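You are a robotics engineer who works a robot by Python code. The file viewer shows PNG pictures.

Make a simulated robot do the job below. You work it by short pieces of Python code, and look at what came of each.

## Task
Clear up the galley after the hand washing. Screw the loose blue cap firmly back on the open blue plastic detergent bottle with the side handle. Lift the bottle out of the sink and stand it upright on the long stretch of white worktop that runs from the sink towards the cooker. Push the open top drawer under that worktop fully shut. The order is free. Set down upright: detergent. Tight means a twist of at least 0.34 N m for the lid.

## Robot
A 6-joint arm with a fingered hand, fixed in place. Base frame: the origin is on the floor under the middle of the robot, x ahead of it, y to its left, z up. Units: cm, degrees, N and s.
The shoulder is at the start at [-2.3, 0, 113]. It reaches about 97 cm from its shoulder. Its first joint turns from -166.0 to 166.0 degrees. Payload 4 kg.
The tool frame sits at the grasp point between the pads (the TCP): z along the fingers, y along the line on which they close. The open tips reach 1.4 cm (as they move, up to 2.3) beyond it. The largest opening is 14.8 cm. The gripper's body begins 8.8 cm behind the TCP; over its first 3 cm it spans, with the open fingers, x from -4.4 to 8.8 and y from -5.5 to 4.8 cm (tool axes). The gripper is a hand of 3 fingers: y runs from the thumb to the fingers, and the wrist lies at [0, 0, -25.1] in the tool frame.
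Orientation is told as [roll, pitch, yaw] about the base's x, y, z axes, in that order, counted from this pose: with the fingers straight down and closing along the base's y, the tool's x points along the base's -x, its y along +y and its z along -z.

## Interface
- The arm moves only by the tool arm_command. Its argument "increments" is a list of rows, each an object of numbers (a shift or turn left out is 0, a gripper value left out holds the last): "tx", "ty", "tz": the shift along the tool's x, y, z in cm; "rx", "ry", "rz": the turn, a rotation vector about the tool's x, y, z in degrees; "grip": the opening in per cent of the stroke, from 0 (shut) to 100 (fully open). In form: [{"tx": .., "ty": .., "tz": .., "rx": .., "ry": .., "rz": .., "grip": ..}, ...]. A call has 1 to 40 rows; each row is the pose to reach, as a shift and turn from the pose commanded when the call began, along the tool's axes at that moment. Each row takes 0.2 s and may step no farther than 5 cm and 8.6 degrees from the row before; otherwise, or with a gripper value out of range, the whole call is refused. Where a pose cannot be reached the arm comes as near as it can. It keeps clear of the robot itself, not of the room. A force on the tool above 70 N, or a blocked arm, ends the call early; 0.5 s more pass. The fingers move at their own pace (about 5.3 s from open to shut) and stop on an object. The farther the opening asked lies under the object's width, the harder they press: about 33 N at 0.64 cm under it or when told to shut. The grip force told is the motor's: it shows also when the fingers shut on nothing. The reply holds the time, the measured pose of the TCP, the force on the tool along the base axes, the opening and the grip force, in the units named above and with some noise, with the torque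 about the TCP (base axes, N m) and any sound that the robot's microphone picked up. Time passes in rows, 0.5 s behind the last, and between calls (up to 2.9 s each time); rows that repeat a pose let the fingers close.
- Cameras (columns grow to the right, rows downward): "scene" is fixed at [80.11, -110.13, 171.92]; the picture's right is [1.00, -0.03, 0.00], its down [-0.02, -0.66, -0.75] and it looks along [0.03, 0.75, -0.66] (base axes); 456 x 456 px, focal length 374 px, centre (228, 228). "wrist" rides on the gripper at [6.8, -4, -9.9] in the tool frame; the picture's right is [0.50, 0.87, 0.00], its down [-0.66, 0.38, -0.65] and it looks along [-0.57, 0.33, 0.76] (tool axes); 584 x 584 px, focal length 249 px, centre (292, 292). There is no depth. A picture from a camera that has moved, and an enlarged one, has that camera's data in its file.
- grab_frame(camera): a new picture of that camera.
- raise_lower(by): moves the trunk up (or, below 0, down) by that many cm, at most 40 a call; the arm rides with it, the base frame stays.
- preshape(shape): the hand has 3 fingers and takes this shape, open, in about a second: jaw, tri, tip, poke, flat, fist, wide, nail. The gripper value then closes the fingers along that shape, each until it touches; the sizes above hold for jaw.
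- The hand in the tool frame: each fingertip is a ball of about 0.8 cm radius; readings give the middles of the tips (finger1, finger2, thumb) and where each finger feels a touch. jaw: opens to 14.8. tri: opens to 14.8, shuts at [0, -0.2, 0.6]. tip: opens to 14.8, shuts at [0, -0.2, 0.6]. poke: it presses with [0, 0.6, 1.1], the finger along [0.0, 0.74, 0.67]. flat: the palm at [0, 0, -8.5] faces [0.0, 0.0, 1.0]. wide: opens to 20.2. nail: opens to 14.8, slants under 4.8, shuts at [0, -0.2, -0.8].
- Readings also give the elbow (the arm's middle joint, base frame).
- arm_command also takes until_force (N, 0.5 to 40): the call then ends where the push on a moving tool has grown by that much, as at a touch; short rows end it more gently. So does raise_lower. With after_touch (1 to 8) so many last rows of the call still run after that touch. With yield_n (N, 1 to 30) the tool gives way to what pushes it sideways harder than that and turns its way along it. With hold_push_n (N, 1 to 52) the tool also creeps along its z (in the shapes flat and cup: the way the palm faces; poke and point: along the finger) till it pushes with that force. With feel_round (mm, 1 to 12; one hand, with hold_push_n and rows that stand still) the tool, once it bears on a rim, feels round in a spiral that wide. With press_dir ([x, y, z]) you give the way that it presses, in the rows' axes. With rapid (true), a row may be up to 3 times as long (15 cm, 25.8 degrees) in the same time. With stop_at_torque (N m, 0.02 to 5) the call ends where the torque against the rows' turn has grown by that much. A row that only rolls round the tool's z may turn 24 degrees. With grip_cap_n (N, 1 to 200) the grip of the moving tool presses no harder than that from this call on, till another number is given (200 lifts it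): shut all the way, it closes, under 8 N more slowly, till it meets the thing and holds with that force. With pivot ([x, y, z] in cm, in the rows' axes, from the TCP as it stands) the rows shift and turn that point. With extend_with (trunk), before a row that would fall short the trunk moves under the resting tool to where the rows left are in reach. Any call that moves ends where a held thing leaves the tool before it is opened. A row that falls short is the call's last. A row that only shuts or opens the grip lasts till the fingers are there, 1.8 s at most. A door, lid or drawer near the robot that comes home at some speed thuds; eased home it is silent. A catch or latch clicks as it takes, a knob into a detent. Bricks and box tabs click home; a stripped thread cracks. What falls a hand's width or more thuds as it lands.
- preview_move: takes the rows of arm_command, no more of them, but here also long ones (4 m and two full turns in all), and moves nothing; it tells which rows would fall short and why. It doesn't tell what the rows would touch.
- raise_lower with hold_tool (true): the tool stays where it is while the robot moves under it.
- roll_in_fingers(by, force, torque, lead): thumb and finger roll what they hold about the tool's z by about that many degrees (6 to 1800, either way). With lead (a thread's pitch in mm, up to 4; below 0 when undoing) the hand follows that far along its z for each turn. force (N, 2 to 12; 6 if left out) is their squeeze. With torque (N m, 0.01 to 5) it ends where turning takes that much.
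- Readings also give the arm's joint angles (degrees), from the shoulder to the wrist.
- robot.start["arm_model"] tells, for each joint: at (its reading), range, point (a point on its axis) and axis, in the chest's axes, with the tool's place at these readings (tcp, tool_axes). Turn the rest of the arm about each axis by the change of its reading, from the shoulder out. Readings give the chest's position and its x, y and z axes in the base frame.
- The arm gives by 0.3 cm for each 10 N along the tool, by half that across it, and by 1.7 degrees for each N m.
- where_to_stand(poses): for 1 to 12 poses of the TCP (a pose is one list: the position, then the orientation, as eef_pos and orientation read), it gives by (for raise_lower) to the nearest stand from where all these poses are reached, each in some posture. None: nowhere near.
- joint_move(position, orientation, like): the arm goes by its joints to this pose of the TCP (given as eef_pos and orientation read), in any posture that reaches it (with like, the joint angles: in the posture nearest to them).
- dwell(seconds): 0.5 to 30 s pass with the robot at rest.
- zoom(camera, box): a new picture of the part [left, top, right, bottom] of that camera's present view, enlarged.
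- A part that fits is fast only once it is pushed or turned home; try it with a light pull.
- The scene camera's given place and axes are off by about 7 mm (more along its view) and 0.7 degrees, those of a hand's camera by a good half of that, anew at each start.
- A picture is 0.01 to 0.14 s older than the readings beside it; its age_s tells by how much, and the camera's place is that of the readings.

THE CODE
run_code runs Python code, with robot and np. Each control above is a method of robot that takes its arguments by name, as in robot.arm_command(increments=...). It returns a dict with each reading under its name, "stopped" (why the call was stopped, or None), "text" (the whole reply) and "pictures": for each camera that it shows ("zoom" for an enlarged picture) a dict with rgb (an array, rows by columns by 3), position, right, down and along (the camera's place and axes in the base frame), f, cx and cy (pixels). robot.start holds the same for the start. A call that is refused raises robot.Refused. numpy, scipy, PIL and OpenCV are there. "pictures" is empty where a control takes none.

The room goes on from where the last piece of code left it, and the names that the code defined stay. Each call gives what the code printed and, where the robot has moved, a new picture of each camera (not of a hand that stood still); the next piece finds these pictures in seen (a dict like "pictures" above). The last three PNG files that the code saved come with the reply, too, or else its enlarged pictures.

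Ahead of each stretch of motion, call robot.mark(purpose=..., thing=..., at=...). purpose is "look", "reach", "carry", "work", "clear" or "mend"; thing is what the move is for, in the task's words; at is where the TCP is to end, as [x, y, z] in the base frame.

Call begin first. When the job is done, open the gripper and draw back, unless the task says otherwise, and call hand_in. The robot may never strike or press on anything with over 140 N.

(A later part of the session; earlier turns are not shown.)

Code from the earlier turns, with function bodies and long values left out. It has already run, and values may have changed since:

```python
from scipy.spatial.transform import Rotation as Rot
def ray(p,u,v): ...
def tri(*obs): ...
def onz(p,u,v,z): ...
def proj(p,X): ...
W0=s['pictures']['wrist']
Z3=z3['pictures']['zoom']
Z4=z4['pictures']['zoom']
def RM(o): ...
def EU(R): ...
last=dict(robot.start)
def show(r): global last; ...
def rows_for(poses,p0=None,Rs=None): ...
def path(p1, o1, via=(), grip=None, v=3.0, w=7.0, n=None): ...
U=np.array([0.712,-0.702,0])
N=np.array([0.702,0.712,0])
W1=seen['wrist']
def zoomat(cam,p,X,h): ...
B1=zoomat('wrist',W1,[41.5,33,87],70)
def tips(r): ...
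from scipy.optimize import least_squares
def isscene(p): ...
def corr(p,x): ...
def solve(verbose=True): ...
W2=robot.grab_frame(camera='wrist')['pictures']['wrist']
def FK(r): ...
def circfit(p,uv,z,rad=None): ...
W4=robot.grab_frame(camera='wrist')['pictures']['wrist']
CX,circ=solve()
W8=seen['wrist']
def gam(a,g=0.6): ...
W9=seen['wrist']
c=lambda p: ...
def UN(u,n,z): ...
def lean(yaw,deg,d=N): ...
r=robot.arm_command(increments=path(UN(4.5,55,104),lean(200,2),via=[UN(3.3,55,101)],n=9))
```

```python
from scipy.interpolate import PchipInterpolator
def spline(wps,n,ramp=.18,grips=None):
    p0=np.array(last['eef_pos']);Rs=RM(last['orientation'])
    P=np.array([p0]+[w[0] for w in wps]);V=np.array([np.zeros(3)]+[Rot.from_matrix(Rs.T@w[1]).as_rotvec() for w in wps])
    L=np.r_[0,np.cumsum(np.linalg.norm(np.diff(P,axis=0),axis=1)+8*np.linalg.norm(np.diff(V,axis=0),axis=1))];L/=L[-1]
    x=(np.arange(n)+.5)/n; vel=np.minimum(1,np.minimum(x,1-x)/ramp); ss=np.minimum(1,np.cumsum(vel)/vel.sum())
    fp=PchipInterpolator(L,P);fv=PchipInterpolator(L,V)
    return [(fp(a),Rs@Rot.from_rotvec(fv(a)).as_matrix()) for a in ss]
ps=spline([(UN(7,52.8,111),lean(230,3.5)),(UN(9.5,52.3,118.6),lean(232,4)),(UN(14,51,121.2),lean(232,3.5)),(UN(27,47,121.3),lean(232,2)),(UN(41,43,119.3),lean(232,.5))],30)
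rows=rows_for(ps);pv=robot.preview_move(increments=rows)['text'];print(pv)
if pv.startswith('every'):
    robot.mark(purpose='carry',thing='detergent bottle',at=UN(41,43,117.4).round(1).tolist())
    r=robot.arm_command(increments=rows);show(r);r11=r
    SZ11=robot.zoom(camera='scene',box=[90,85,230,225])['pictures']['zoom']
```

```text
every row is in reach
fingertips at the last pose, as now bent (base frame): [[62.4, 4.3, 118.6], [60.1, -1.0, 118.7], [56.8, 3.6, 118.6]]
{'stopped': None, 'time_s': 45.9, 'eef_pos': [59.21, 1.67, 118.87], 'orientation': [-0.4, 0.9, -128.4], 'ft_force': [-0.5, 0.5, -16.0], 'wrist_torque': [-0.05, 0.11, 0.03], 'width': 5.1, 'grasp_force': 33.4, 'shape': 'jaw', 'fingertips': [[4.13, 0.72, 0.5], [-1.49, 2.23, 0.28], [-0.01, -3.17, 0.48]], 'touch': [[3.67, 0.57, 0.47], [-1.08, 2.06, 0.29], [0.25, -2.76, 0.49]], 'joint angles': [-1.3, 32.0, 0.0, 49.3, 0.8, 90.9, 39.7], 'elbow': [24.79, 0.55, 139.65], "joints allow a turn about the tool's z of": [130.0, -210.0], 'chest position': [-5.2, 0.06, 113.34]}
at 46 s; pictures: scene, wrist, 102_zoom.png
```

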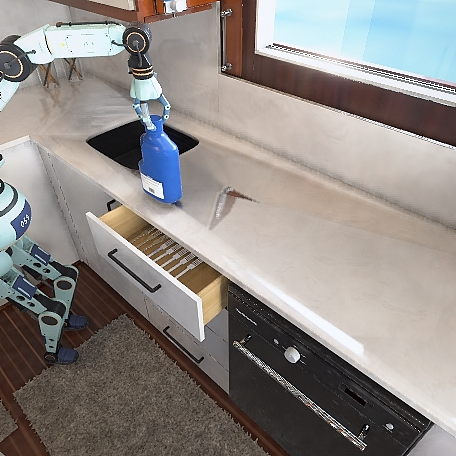

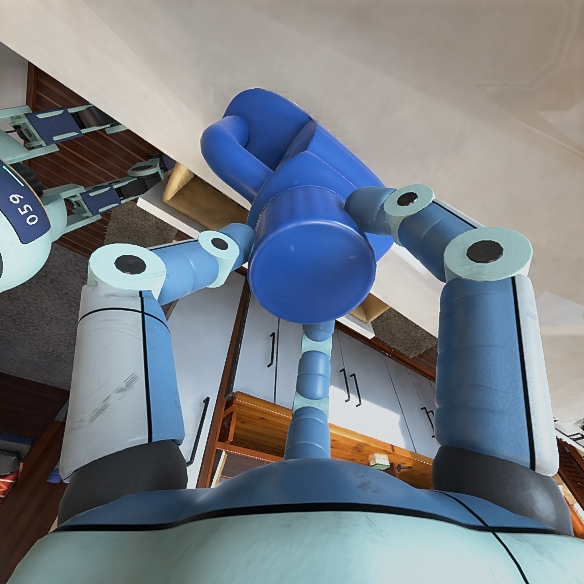

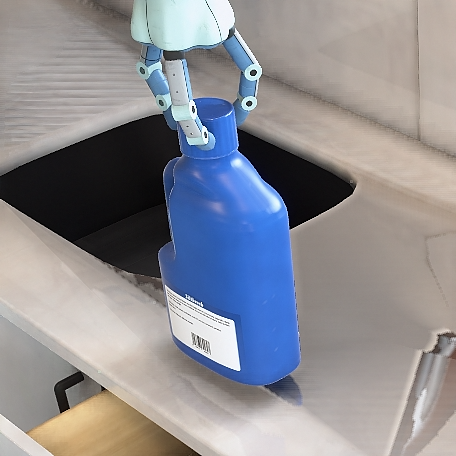

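```python
for q in [(176,345),(215,371),(262,386),(299,362)]:
    x=onz(c(SZ11),*q,91);print(x,round(x@U,1),round(x@N,1))
robot.mark(purpose='carry',thing='detergent bottle',at=[59.3,1.8,117.4])
Rn=RM(last['orientation']);p=np.array(last['eef_pos'])
r=robot.arm_command(increments=rows_for([(p+[0,0,-d],Rn) for d in np.arange(.3,3.2,.25)]),until_force=15);show(r);r12=r
SZ12=robot.zoom(camera='scene',box=[90,85,230,225])['pictures']['zoom']
```

```text
[52.26  4.4  91.  ] 34.1 39.8
[57.26 -0.8  91.  ] 41.3 39.6
[62.7  -3.79 91.  ] 47.3 41.3
[66.51  0.46 91.  ] 47.0 47.0
{'stopped': "stopped in row 10: the force on the tool changed by as much as was asked; the commanded pose now lies on the row's line, as far along as the tool got", 'time_s': 48.5, 'eef_pos': [59.23, 1.78, 117.41], 'orientation': [-0.4, 0.9, -128.3], 'ft_force': [-1.2, 0.7, -12.0], 'wrist_torque': [-0.09, 0.04, -0.04], 'width': 5.14, 'grasp_force': 32.6, 'shape': 'jaw', 'fingertips': [[3.6, 1.11, 0.62], [-2.02, 2.08, 0.37], [-0.01, -3.17, 0.48]], 'touch': [[3.22, 0.9, 0.55], [-1.58, 1.88, 0.41], [0.1, -2.67, 0.48]], 'joint angles': [-1.4, 32.0, 0.0, 51.9, 0.6, 88.4, 39.8], 'elbow': [24.47, 0.45, 139.37], "joints allow a turn about the tool's z of": [130.0, -210.0], 'chest position': [-5.25, -0.04, 113.37], 'stopped in row 10': "the force on the tool changed by as much as was asked; the commanded pose now lies on the row's line, as far along as the tool got"}
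at 48 s; pictures: scene, wrist, 105_zoom.png
```

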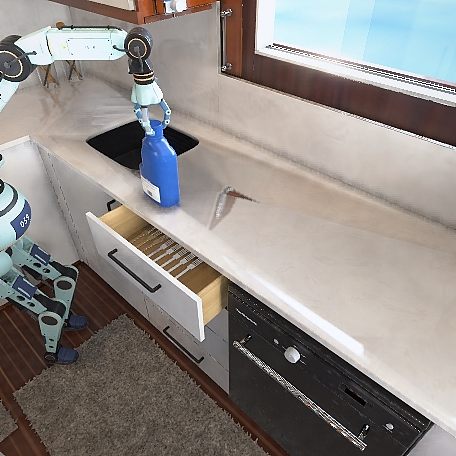

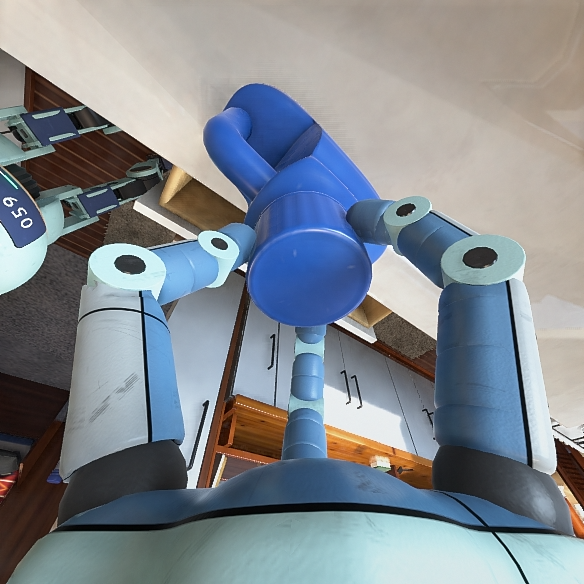

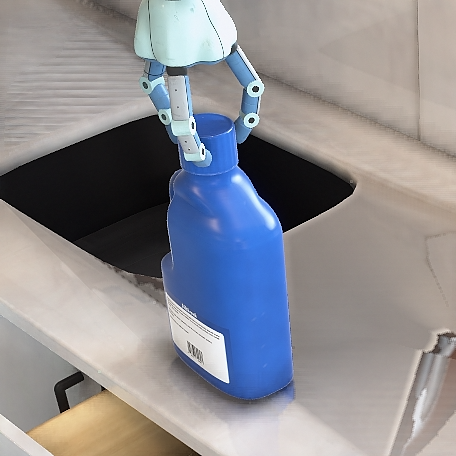

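```python
robot.mark(purpose='clear',thing='detergent bottle',at=[57.5,0.3,122.5])
Rn=RM(last['orientation']);p=np.array(last['eef_pos'])
ps=[(p+[0,0,-.35],Rn),(p+[0,0,-.35],Rn,58),(p+[0,0,.5],Rn),(p+[0,0,1.9],Rn),(p+[-.3,-.2,3.4],Rn),(p+[-1,-.8,4.5],Rn),(p+[-1.7,-1.5,5],Rn)]
r=robot.arm_command(increments=rows_for(ps));show(r);r13=r
SZ13=robot.zoom(camera='scene',box=[90,85,230,225])['pictures']['zoom']
def un(x): x=np.array(x);return (round(x@U,1),round(x@N,1),round(x[2],1))
def onN(p,u,v,n):
    o,d=ray(p,u,v);return o+d*(n-o@N)/(d@N)
print('handle',un(tri((c(Z3),111,216),(c(Z4),348,101))[0]),un(tri((c(Z3),210,299),(c(Z4),146,157))[0]))
print('handle feet',un(tri((c(Z3),128,205),(c(Z4),353,128))[0]),un(tri((c(Z3),228,287),(c(Z4),159,180))[0]))
print('top',un(onz(c(Z3),59,123,86.6)),un(onz(c(Z3),313,323,86.6)))
print('bottom',un(onN(c(Z3),321,414,19.7)))
print('lower drawer corners',[un(onN(c(Z3),*q,33)) for q in [(188,300),(205,368),(328,378),(384,420)]])
```

```text
{'stopped': None, 'time_s': 51.8, 'eef_pos': [57.54, 0.18, 122.37], 'orientation': [-0.4, 0.8, -127.9], 'ft_force': [-0.1, -0.4, 1.0], 'wrist_torque': [-0.01, 0.0, 0.01], 'width': 8.61, 'grasp_force': 0.1, 'shape': 'jaw', 'fingertips': [[4.5, 2.52, 0.54], [-4.45, 2.46, 0.6], [-0.02, -5.15, 0.64]], 'joint angles': [0.2, 29.9, 0.0, 47.5, 0.8, 95.0, 37.8], 'elbow': [23.61, -0.18, 140.29], "joints allow a turn about the tool's z of": [130.0, -210.0], 'chest position': [-5.3, -0.05, 113.38]}
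handle (np.float64(41.6), np.float64(16.5), np.float64(79.8)) (np.float64(65.6), np.float64(16.3), np.float64(80.0))
handle feet (np.float64(41.7), np.float64(19.5), np.float64(80.0)) (np.float64(65.7), np.float64(19.4), np.float64(79.9))
top (np.float64(24.4), np.float64(20.0), np.float64(86.6)) (np.float64(83.1), np.float64(19.7), np.float64(86.6))
bottom (np.float64(82.9), np.float64(19.7), np.float64(66.0))
lower drawer corners [(np.float64(27.3), np.float64(33.0), np.float64(33.2)), (np.float64(27.5), np.float64(33.0), np.float64(9.4)), (np.float64(69.5), np.float64(33.0), np.float64(47.0)), (np.float64(82.6), np.float64(33.0), np.float64(48.1))]
at 52 s; pictures: scene, wrist, 108_zoom.png
```

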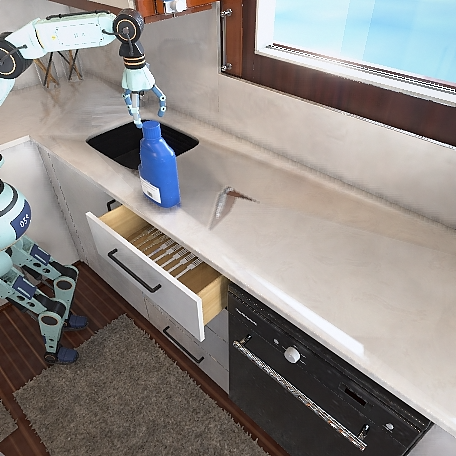

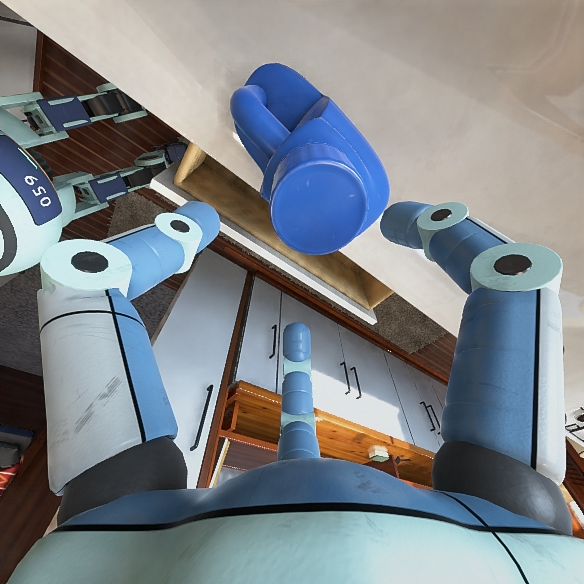

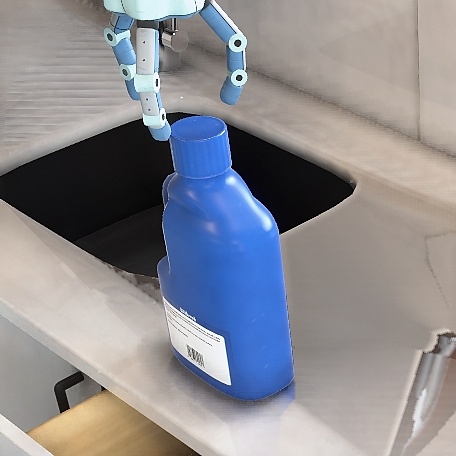

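```python
W13=seen['wrist']
for z in (0,10): print([un(onz(c(W13),*q,z)) for q in [(207,250),(258,278),(345,330),(410,370)]])
Rd=lean(195,78)
psD=spline([(UN(43,32,121.5),lean(226,5)),(UN(48,17,109),lean(215,28)),(UN(51,9.5,90),lean(203,58)),(UN(52,9,77),lean(196,75)),(UN(52,12,72.2),Rd),(UN(52,16,71.8),Rd)],26)
rowsD=rows_for([(a,b,(None if i<4 else 0)) for i,(a,b) in enumerate(psD)])
print(robot.preview_move(increments=rowsD+rows_for([(UN(52,25,71.8),Rd),(UN(52,35,71.8),Rd)]))['text'])
# own IK along the path, to see joint speeds and the elbow and wrist
def IK(P,R,q0):
    def f(q):
        rr=dict(last);rr['joint angles']=np.insert(q,2,0);p,Rr=FK(rr);return np.r_[p-P,30*Rot.from_matrix(Rr@R.T).as_rotvec()]
    return least_squares(f,q0).x
q=np.delete(last['joint angles'],2)
for a,b in psD+[(UN(52,25,71.8),Rd),(UN(52,33,71.8),Rd)]:
    q=IK(a,b,q);print(q.round(0),np.array(un(a)),np.array(un(a+b@[0,0,-25.1])),np.array(un(a+b@[6.8,-4,-9.9])))
```

```text
[(np.float64(41.5), np.float64(-46.8), np.float64(0.0)), (np.float64(77.5), np.float64(-46.3), np.float64(0.0)), (np.float64(160.1), np.float64(-48.8), np.float64(0.0)), (np.float64(248.9), np.float64(-52.5), np.float64(0.0))]
[(np.float64(41.1), np.float64(-39.7), np.float64(10.0)), (np.float64(74.4), np.float64(-39.3), np.float64(10.0)), (np.float64(150.7), np.float64(-41.6), np.float64(10.0)), (np.float64(232.8), np.float64(-45.1), np.float64(10.0))]
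every row is in reach
fingertips at the last pose, as now bent (base frame): [[65.5, -14.1, 74.3], [61.2, -12.1, 66.8], [59.3, -7.9, 74.2]]
[ 1. 29. 49.  1. 94. 38.] [ 40.9  40.1 122.4] [ 41.1  39.7 147.5] [ 36.3  46.3 132.4]
[ 2. 27. 52.  1. 93. 37.] [ 41.2  39.  122.3] [ 41.4  38.4 147.4] [ 36.6  45.1 132.4]
[ 4. 25. 57.  2. 90. 37.] [ 41.7  37.  122.2] [ 41.8  36.1 147.3] [ 37.2  43.2 132.3]
[ 7. 21. 63.  4. 87. 35.] [ 42.3  34.5 121.9] [ 42.3  33.  147. ] [ 38.   40.5 132.2]
[11. 18. 69.  6. 83. 33.] [ 43.1  31.5 121.4] [ 43.1  29.1 146.4] [ 39.1  37.3 131.9]
[16. 16. 75.  9. 79. 29.] [ 44.   28.5 120.3] [ 44.1  25.  145.1] [ 40.3  34.  131.1]
[21. 14. 81. 14. 74. 24.] [ 44.9  25.7 118.5] [ 45.   20.6 143.1] [ 41.4  30.6 129.6]
[26. 14. 86. 19. 69. 18.] [ 45.8  23.  116.2] [ 46.   16.2 140.4] [ 42.6  27.2 127.7]
[31. 14. 91. 26. 66. 11.] [ 46.7  20.6 113.7] [ 46.8  12.  137.3] [ 43.6  24.  125.5]
[35. 16. 95. 32. 63.  3.] [ 47.4  18.4 111.1] [ 47.5   8.  133.9] [ 44.6  21.  123.1]
[39. 18. 98. 39. 61. -4.] [ 48.1  16.7 108.5] [ 48.1   4.6 130.5] [ 45.4  18.4 120.8]
[ 43.  22. 100.  45.  61. -11.] [ 48.7  15.1 105.9] [ 48.6   1.3 126.9] [ 46.2  16.  118.3]
[ 46.  26. 101.  51.  61. -18.] [ 49.2  13.6 103. ] [ 49.2  -1.9 122.8] [ 47.   13.5 115.5]
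[ 49.  31. 101.  57.  63. -24.] [ 49.7  12.2 100. ] [ 49.7  -4.9 118.4] [ 47.8  11.1 112.5]
[ 51.  37. 100.  61.  66. -30.] [50.2 11.  96.9] [ 50.2  -7.6 113.8] [ 48.6   8.9 109.3]
[ 53.  43.  98.  65.  68. -34.] [50.6 10.1 93.7] [ 50.6  -9.8 108.9] [ 49.2   7.  105.9]
[ 54.  50.  95.  68.  72. -37.] [50.9  9.6 90.5] [ 50.9 -11.6 104.1] [ 49.8   5.4 102.4]
[ 55.  57.  91.  71.  75. -39.] [51.2  9.3 87.3] [ 51.2 -12.9  99.1] [50.3  4.2 98.9]
[ 56.  64.  86.  73.  79. -40.] [51.5  9.1 84. ] [ 51.5 -14.   93.9] [50.9  3.1 95.1]
[ 56.  72.  80.  75.  83. -39.] [51.8  8.9 80.6] [ 51.8 -14.8  88.7] [51.4  2.1 91.3]
[ 56.  79.  73.  76.  86. -38.] [52.   9.  77.4] [ 52.  -15.2  84. ] [51.8  1.5 87.6]
[ 54.  86.  66.  79.  87. -37.] [52.  10.2 73.8] [ 52.  -14.3  79.4] [52.   2.3 83.7]
[ 52.  88.  63.  81.  87. -37.] [52.  12.1 72.2] [ 52.  -12.4  77.4] [52.   4.1 81.9]
[ 50.  88.  64.  82.  86. -37.] [52.  14.1 71.9] [ 52.  -10.5  77.1] [52.   6.  81.7]
[ 49.  88.  64.  84.  86. -37.] [52.  15.5 71.8] [52.  -9.1 77. ] [52.   7.5 81.6]
[ 48.  88.  65.  84.  85. -37.] [52.  16.  71.8] [52.  -8.6 77. ] [52.   8.  81.6]
[ 39.  87.  66.  92.  81. -37.] [52.  25.  71.8] [52.   0.4 77. ] [52.  17.  81.6]
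[ 32.  87.  63.  99.  77. -35.] [52.  33.  71.8] [52.   8.4 77. ] [52.  24.9 81.6]
at 52 s; pictures: scene, wrist
```

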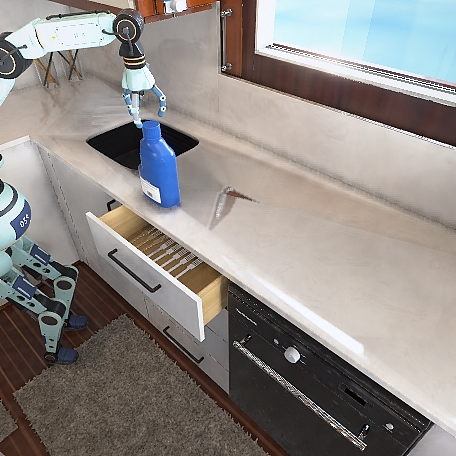

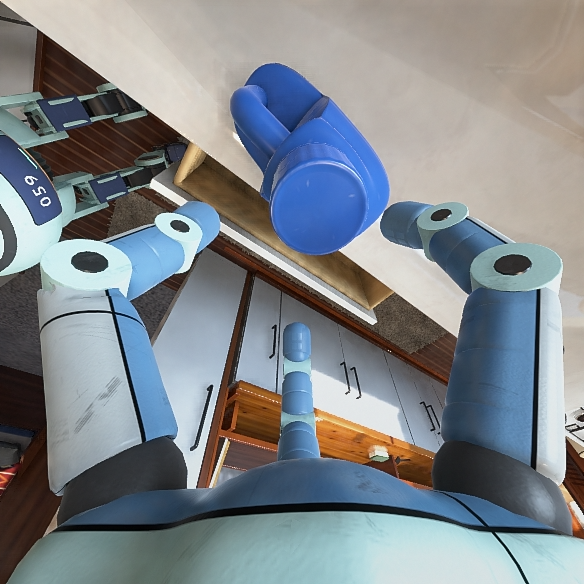

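```python
robot.mark(purpose='reach',thing='open top drawer',at=UN(52,16,71.8).round(1).tolist())
r=robot.arm_command(increments=rowsD);show(r);r14=r;print(un(r['eef_pos']))
SZ14=robot.zoom(camera='scene',box=[60,160,260,360])['pictures']['zoom']
```

```text
{'stopped': None, 'time_s': 57.5, 'eef_pos': [48.24, -25.05, 71.73], 'orientation': [-66.6, 57.3, 155.2], 'ft_force': [-0.4, -0.6, 0.3], 'wrist_torque': [0.0, -0.01, 0.04], 'width': 0.0, 'grasp_force': 3.0, 'shape': 'jaw', 'fingertips': [[0.6, 0.41, 0.75], [-0.72, 0.33, 0.58], [0.01, -0.71, 0.66]], 'joint angles': [48.6, 87.9, 0.0, 64.6, 84.1, 85.0, -37.3], 'elbow': [21.99, -28.0, 107.1], "joints allow a turn about the tool's z of": [210.0, -130.0], 'chest position': [-5.29, -0.05, 113.38]}
(np.float64(51.9), np.float64(16.0), np.float64(71.7))
at 57 s; pictures: scene, wrist, 113_zoom.png
```

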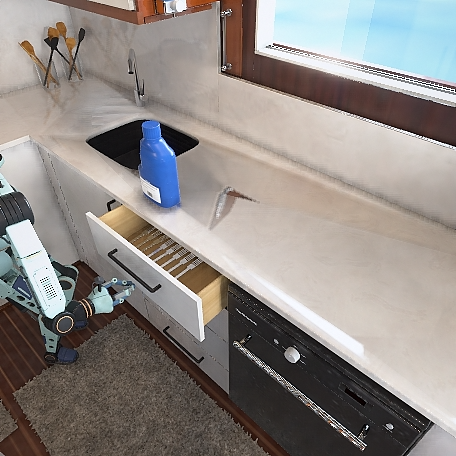

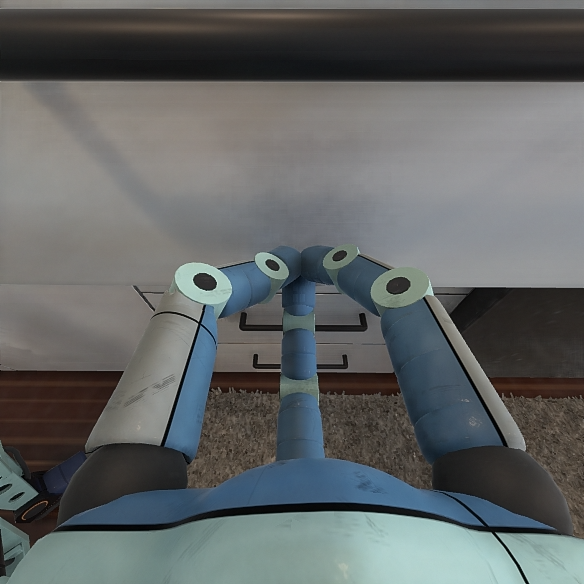

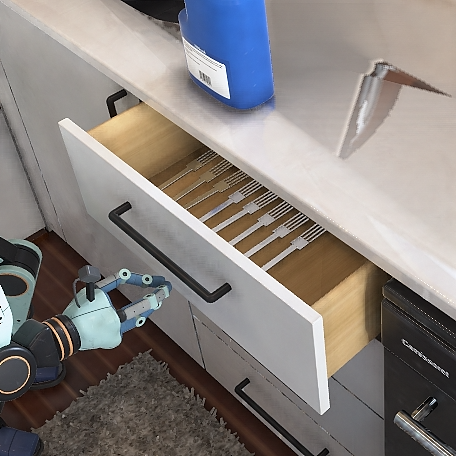

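```python
W14=seen['wrist']
h=tri((c(SZ14),237,390),(c(W14),243,327));print(un(h[0]),h[1])
robot.mark(purpose='work',thing='open top drawer',at=UN(52,32.3,71.8).round(1).tolist())
r=robot.arm_command(increments=rows_for([(UN(52,n,71.8),Rd) for n in np.arange(16.5,35.6,.5)]),until_force=25);show(r);r15=r;print(un(r['eef_pos']))
SZ15=robot.zoom(camera='scene',box=[60,160,260,360])['pictures']['zoom']
```

```text
(np.float64(41.2), np.float64(34.6), np.float64(22.2)) [5.32, 5.32]
{'stopped': "stopped in row 39: the force on the tool changed by as much as was asked; the commanded pose now lies on the row's line, as far along as the tool got", 'time_s': 65.7, 'eef_pos': [60.32, -13.02, 72.16], 'orientation': [-67.8, 57.7, 154.2], 'ft_force': [-3.8, -4.9, 0.1], 'wrist_torque': [0.0, 0.01, -0.02], 'width': 0.0, 'grasp_force': 33.1, 'shape': 'jaw', 'fingertips': [[0.3, 0.49, 0.59], [-0.63, 0.35, 0.53], [0.03, -0.31, 0.47]], 'joint angles': [31.5, 87.0, 0.0, 63.0, 99.1, 77.3, -35.1], 'elbow': [29.29, -19.49, 107.3], "joints allow a turn about the tool's z of": [200.0, -130.0], 'chest position': [-5.3, -0.03, 113.34], 'heard': 'click', 'stopped in row 39': "the force on the tool changed by as much as was asked; the commanded pose now lies on the row's line, as far along as the tool got"}
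(np.float64(52.1), np.float64(33.1), np.float64(72.2))
at 66 s; pictures: scene, wrist, 116_zoom.png
```

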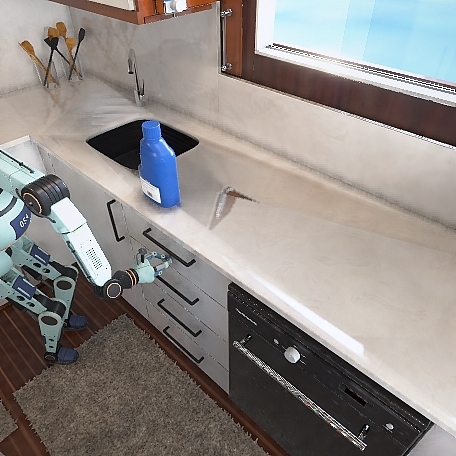

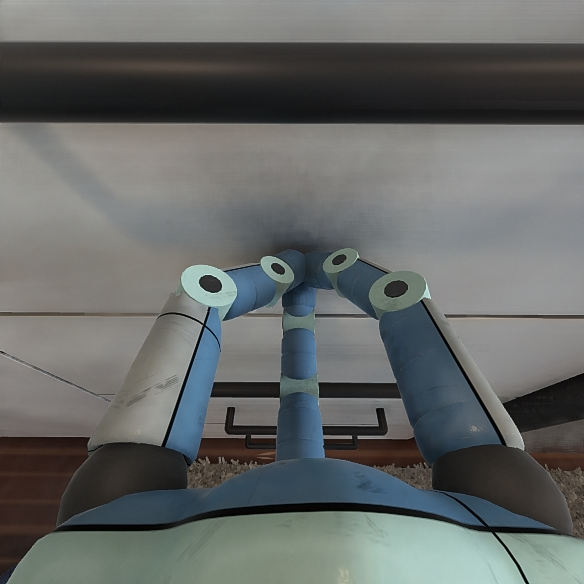

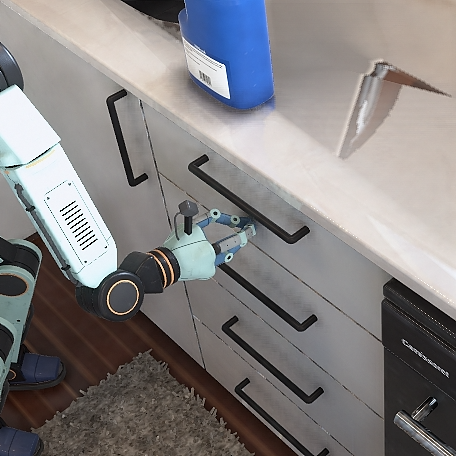

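```python
robot.mark(purpose='clear',thing='top drawer',at=UN(52,14,77).round(1).tolist())
rows=path(UN(52,14,77),Rd,via=[UN(52,22,72.5)],n=14)
for i,w in enumerate(rows):
    if i>=2:w['grip']=100
r=robot.arm_command(increments=rows);show(r)
F1=robot.zoom(camera='scene',box=[100,190,250,340])['pictures']['zoom']
F2=robot.zoom(camera='scene',box=[105,110,215,220])['pictures']['zoom']
F3=robot.zoom(camera='scene',box=[0,0,228,228])['pictures']['zoom']
```

```text
{'stopped': None, 'time_s': 68.9, 'eef_pos': [47.1, -26.48, 76.91], 'orientation': [-66.9, 57.8, 155.4], 'ft_force': [0.7, 0.5, 0.7], 'wrist_torque': [-0.03, -0.01, 0.01], 'width': 14.71, 'grasp_force': 0.1, 'shape': 'jaw', 'fingertips': [[7.06, 4.05, 0.58], [-7.08, 4.02, 0.6], [-0.02, -8.21, 0.59]], 'joint angles': [50.7, 80.4, 0.0, 72.4, 82.1, 86.3, -38.1], 'elbow': [21.62, -29.12, 112.43], "joints allow a turn about the tool's z of": [210.0, -130.0], 'chest position': [-5.25, -0.0, 113.34]}
at 69 s; pictures: scene, wrist, 119_zoom.png, 120_zoom.png, 121_zoom.png
```

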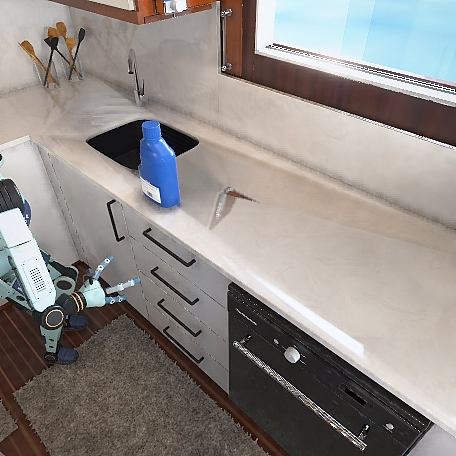

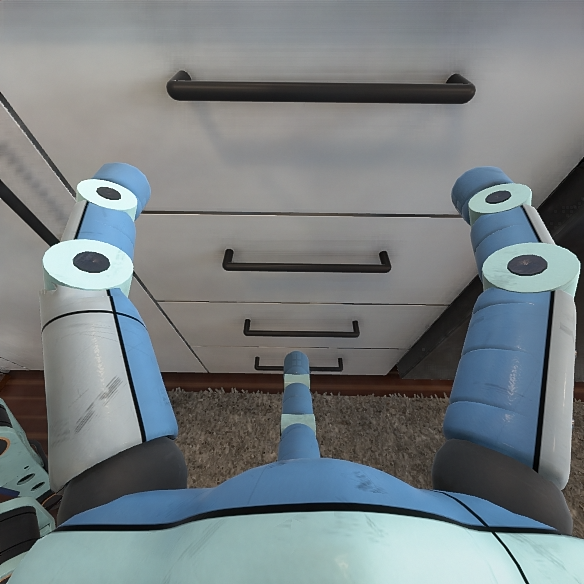

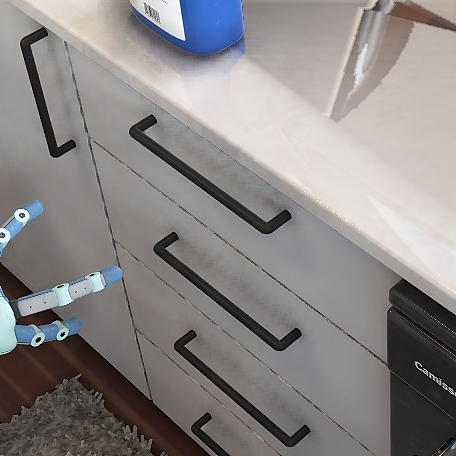

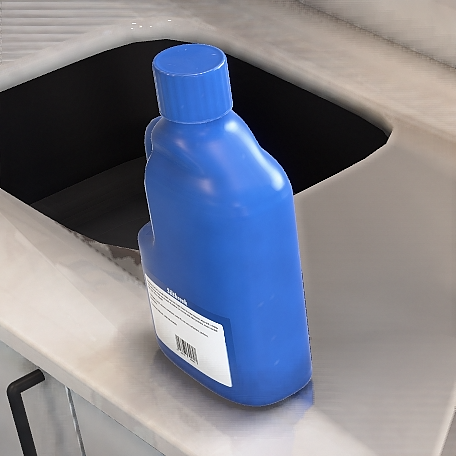

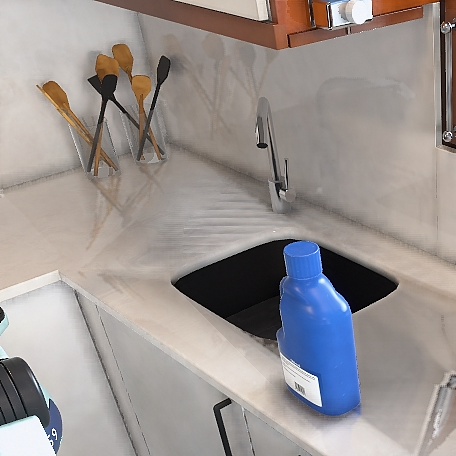

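Request:
hand_in()

```text
Handed in.
```

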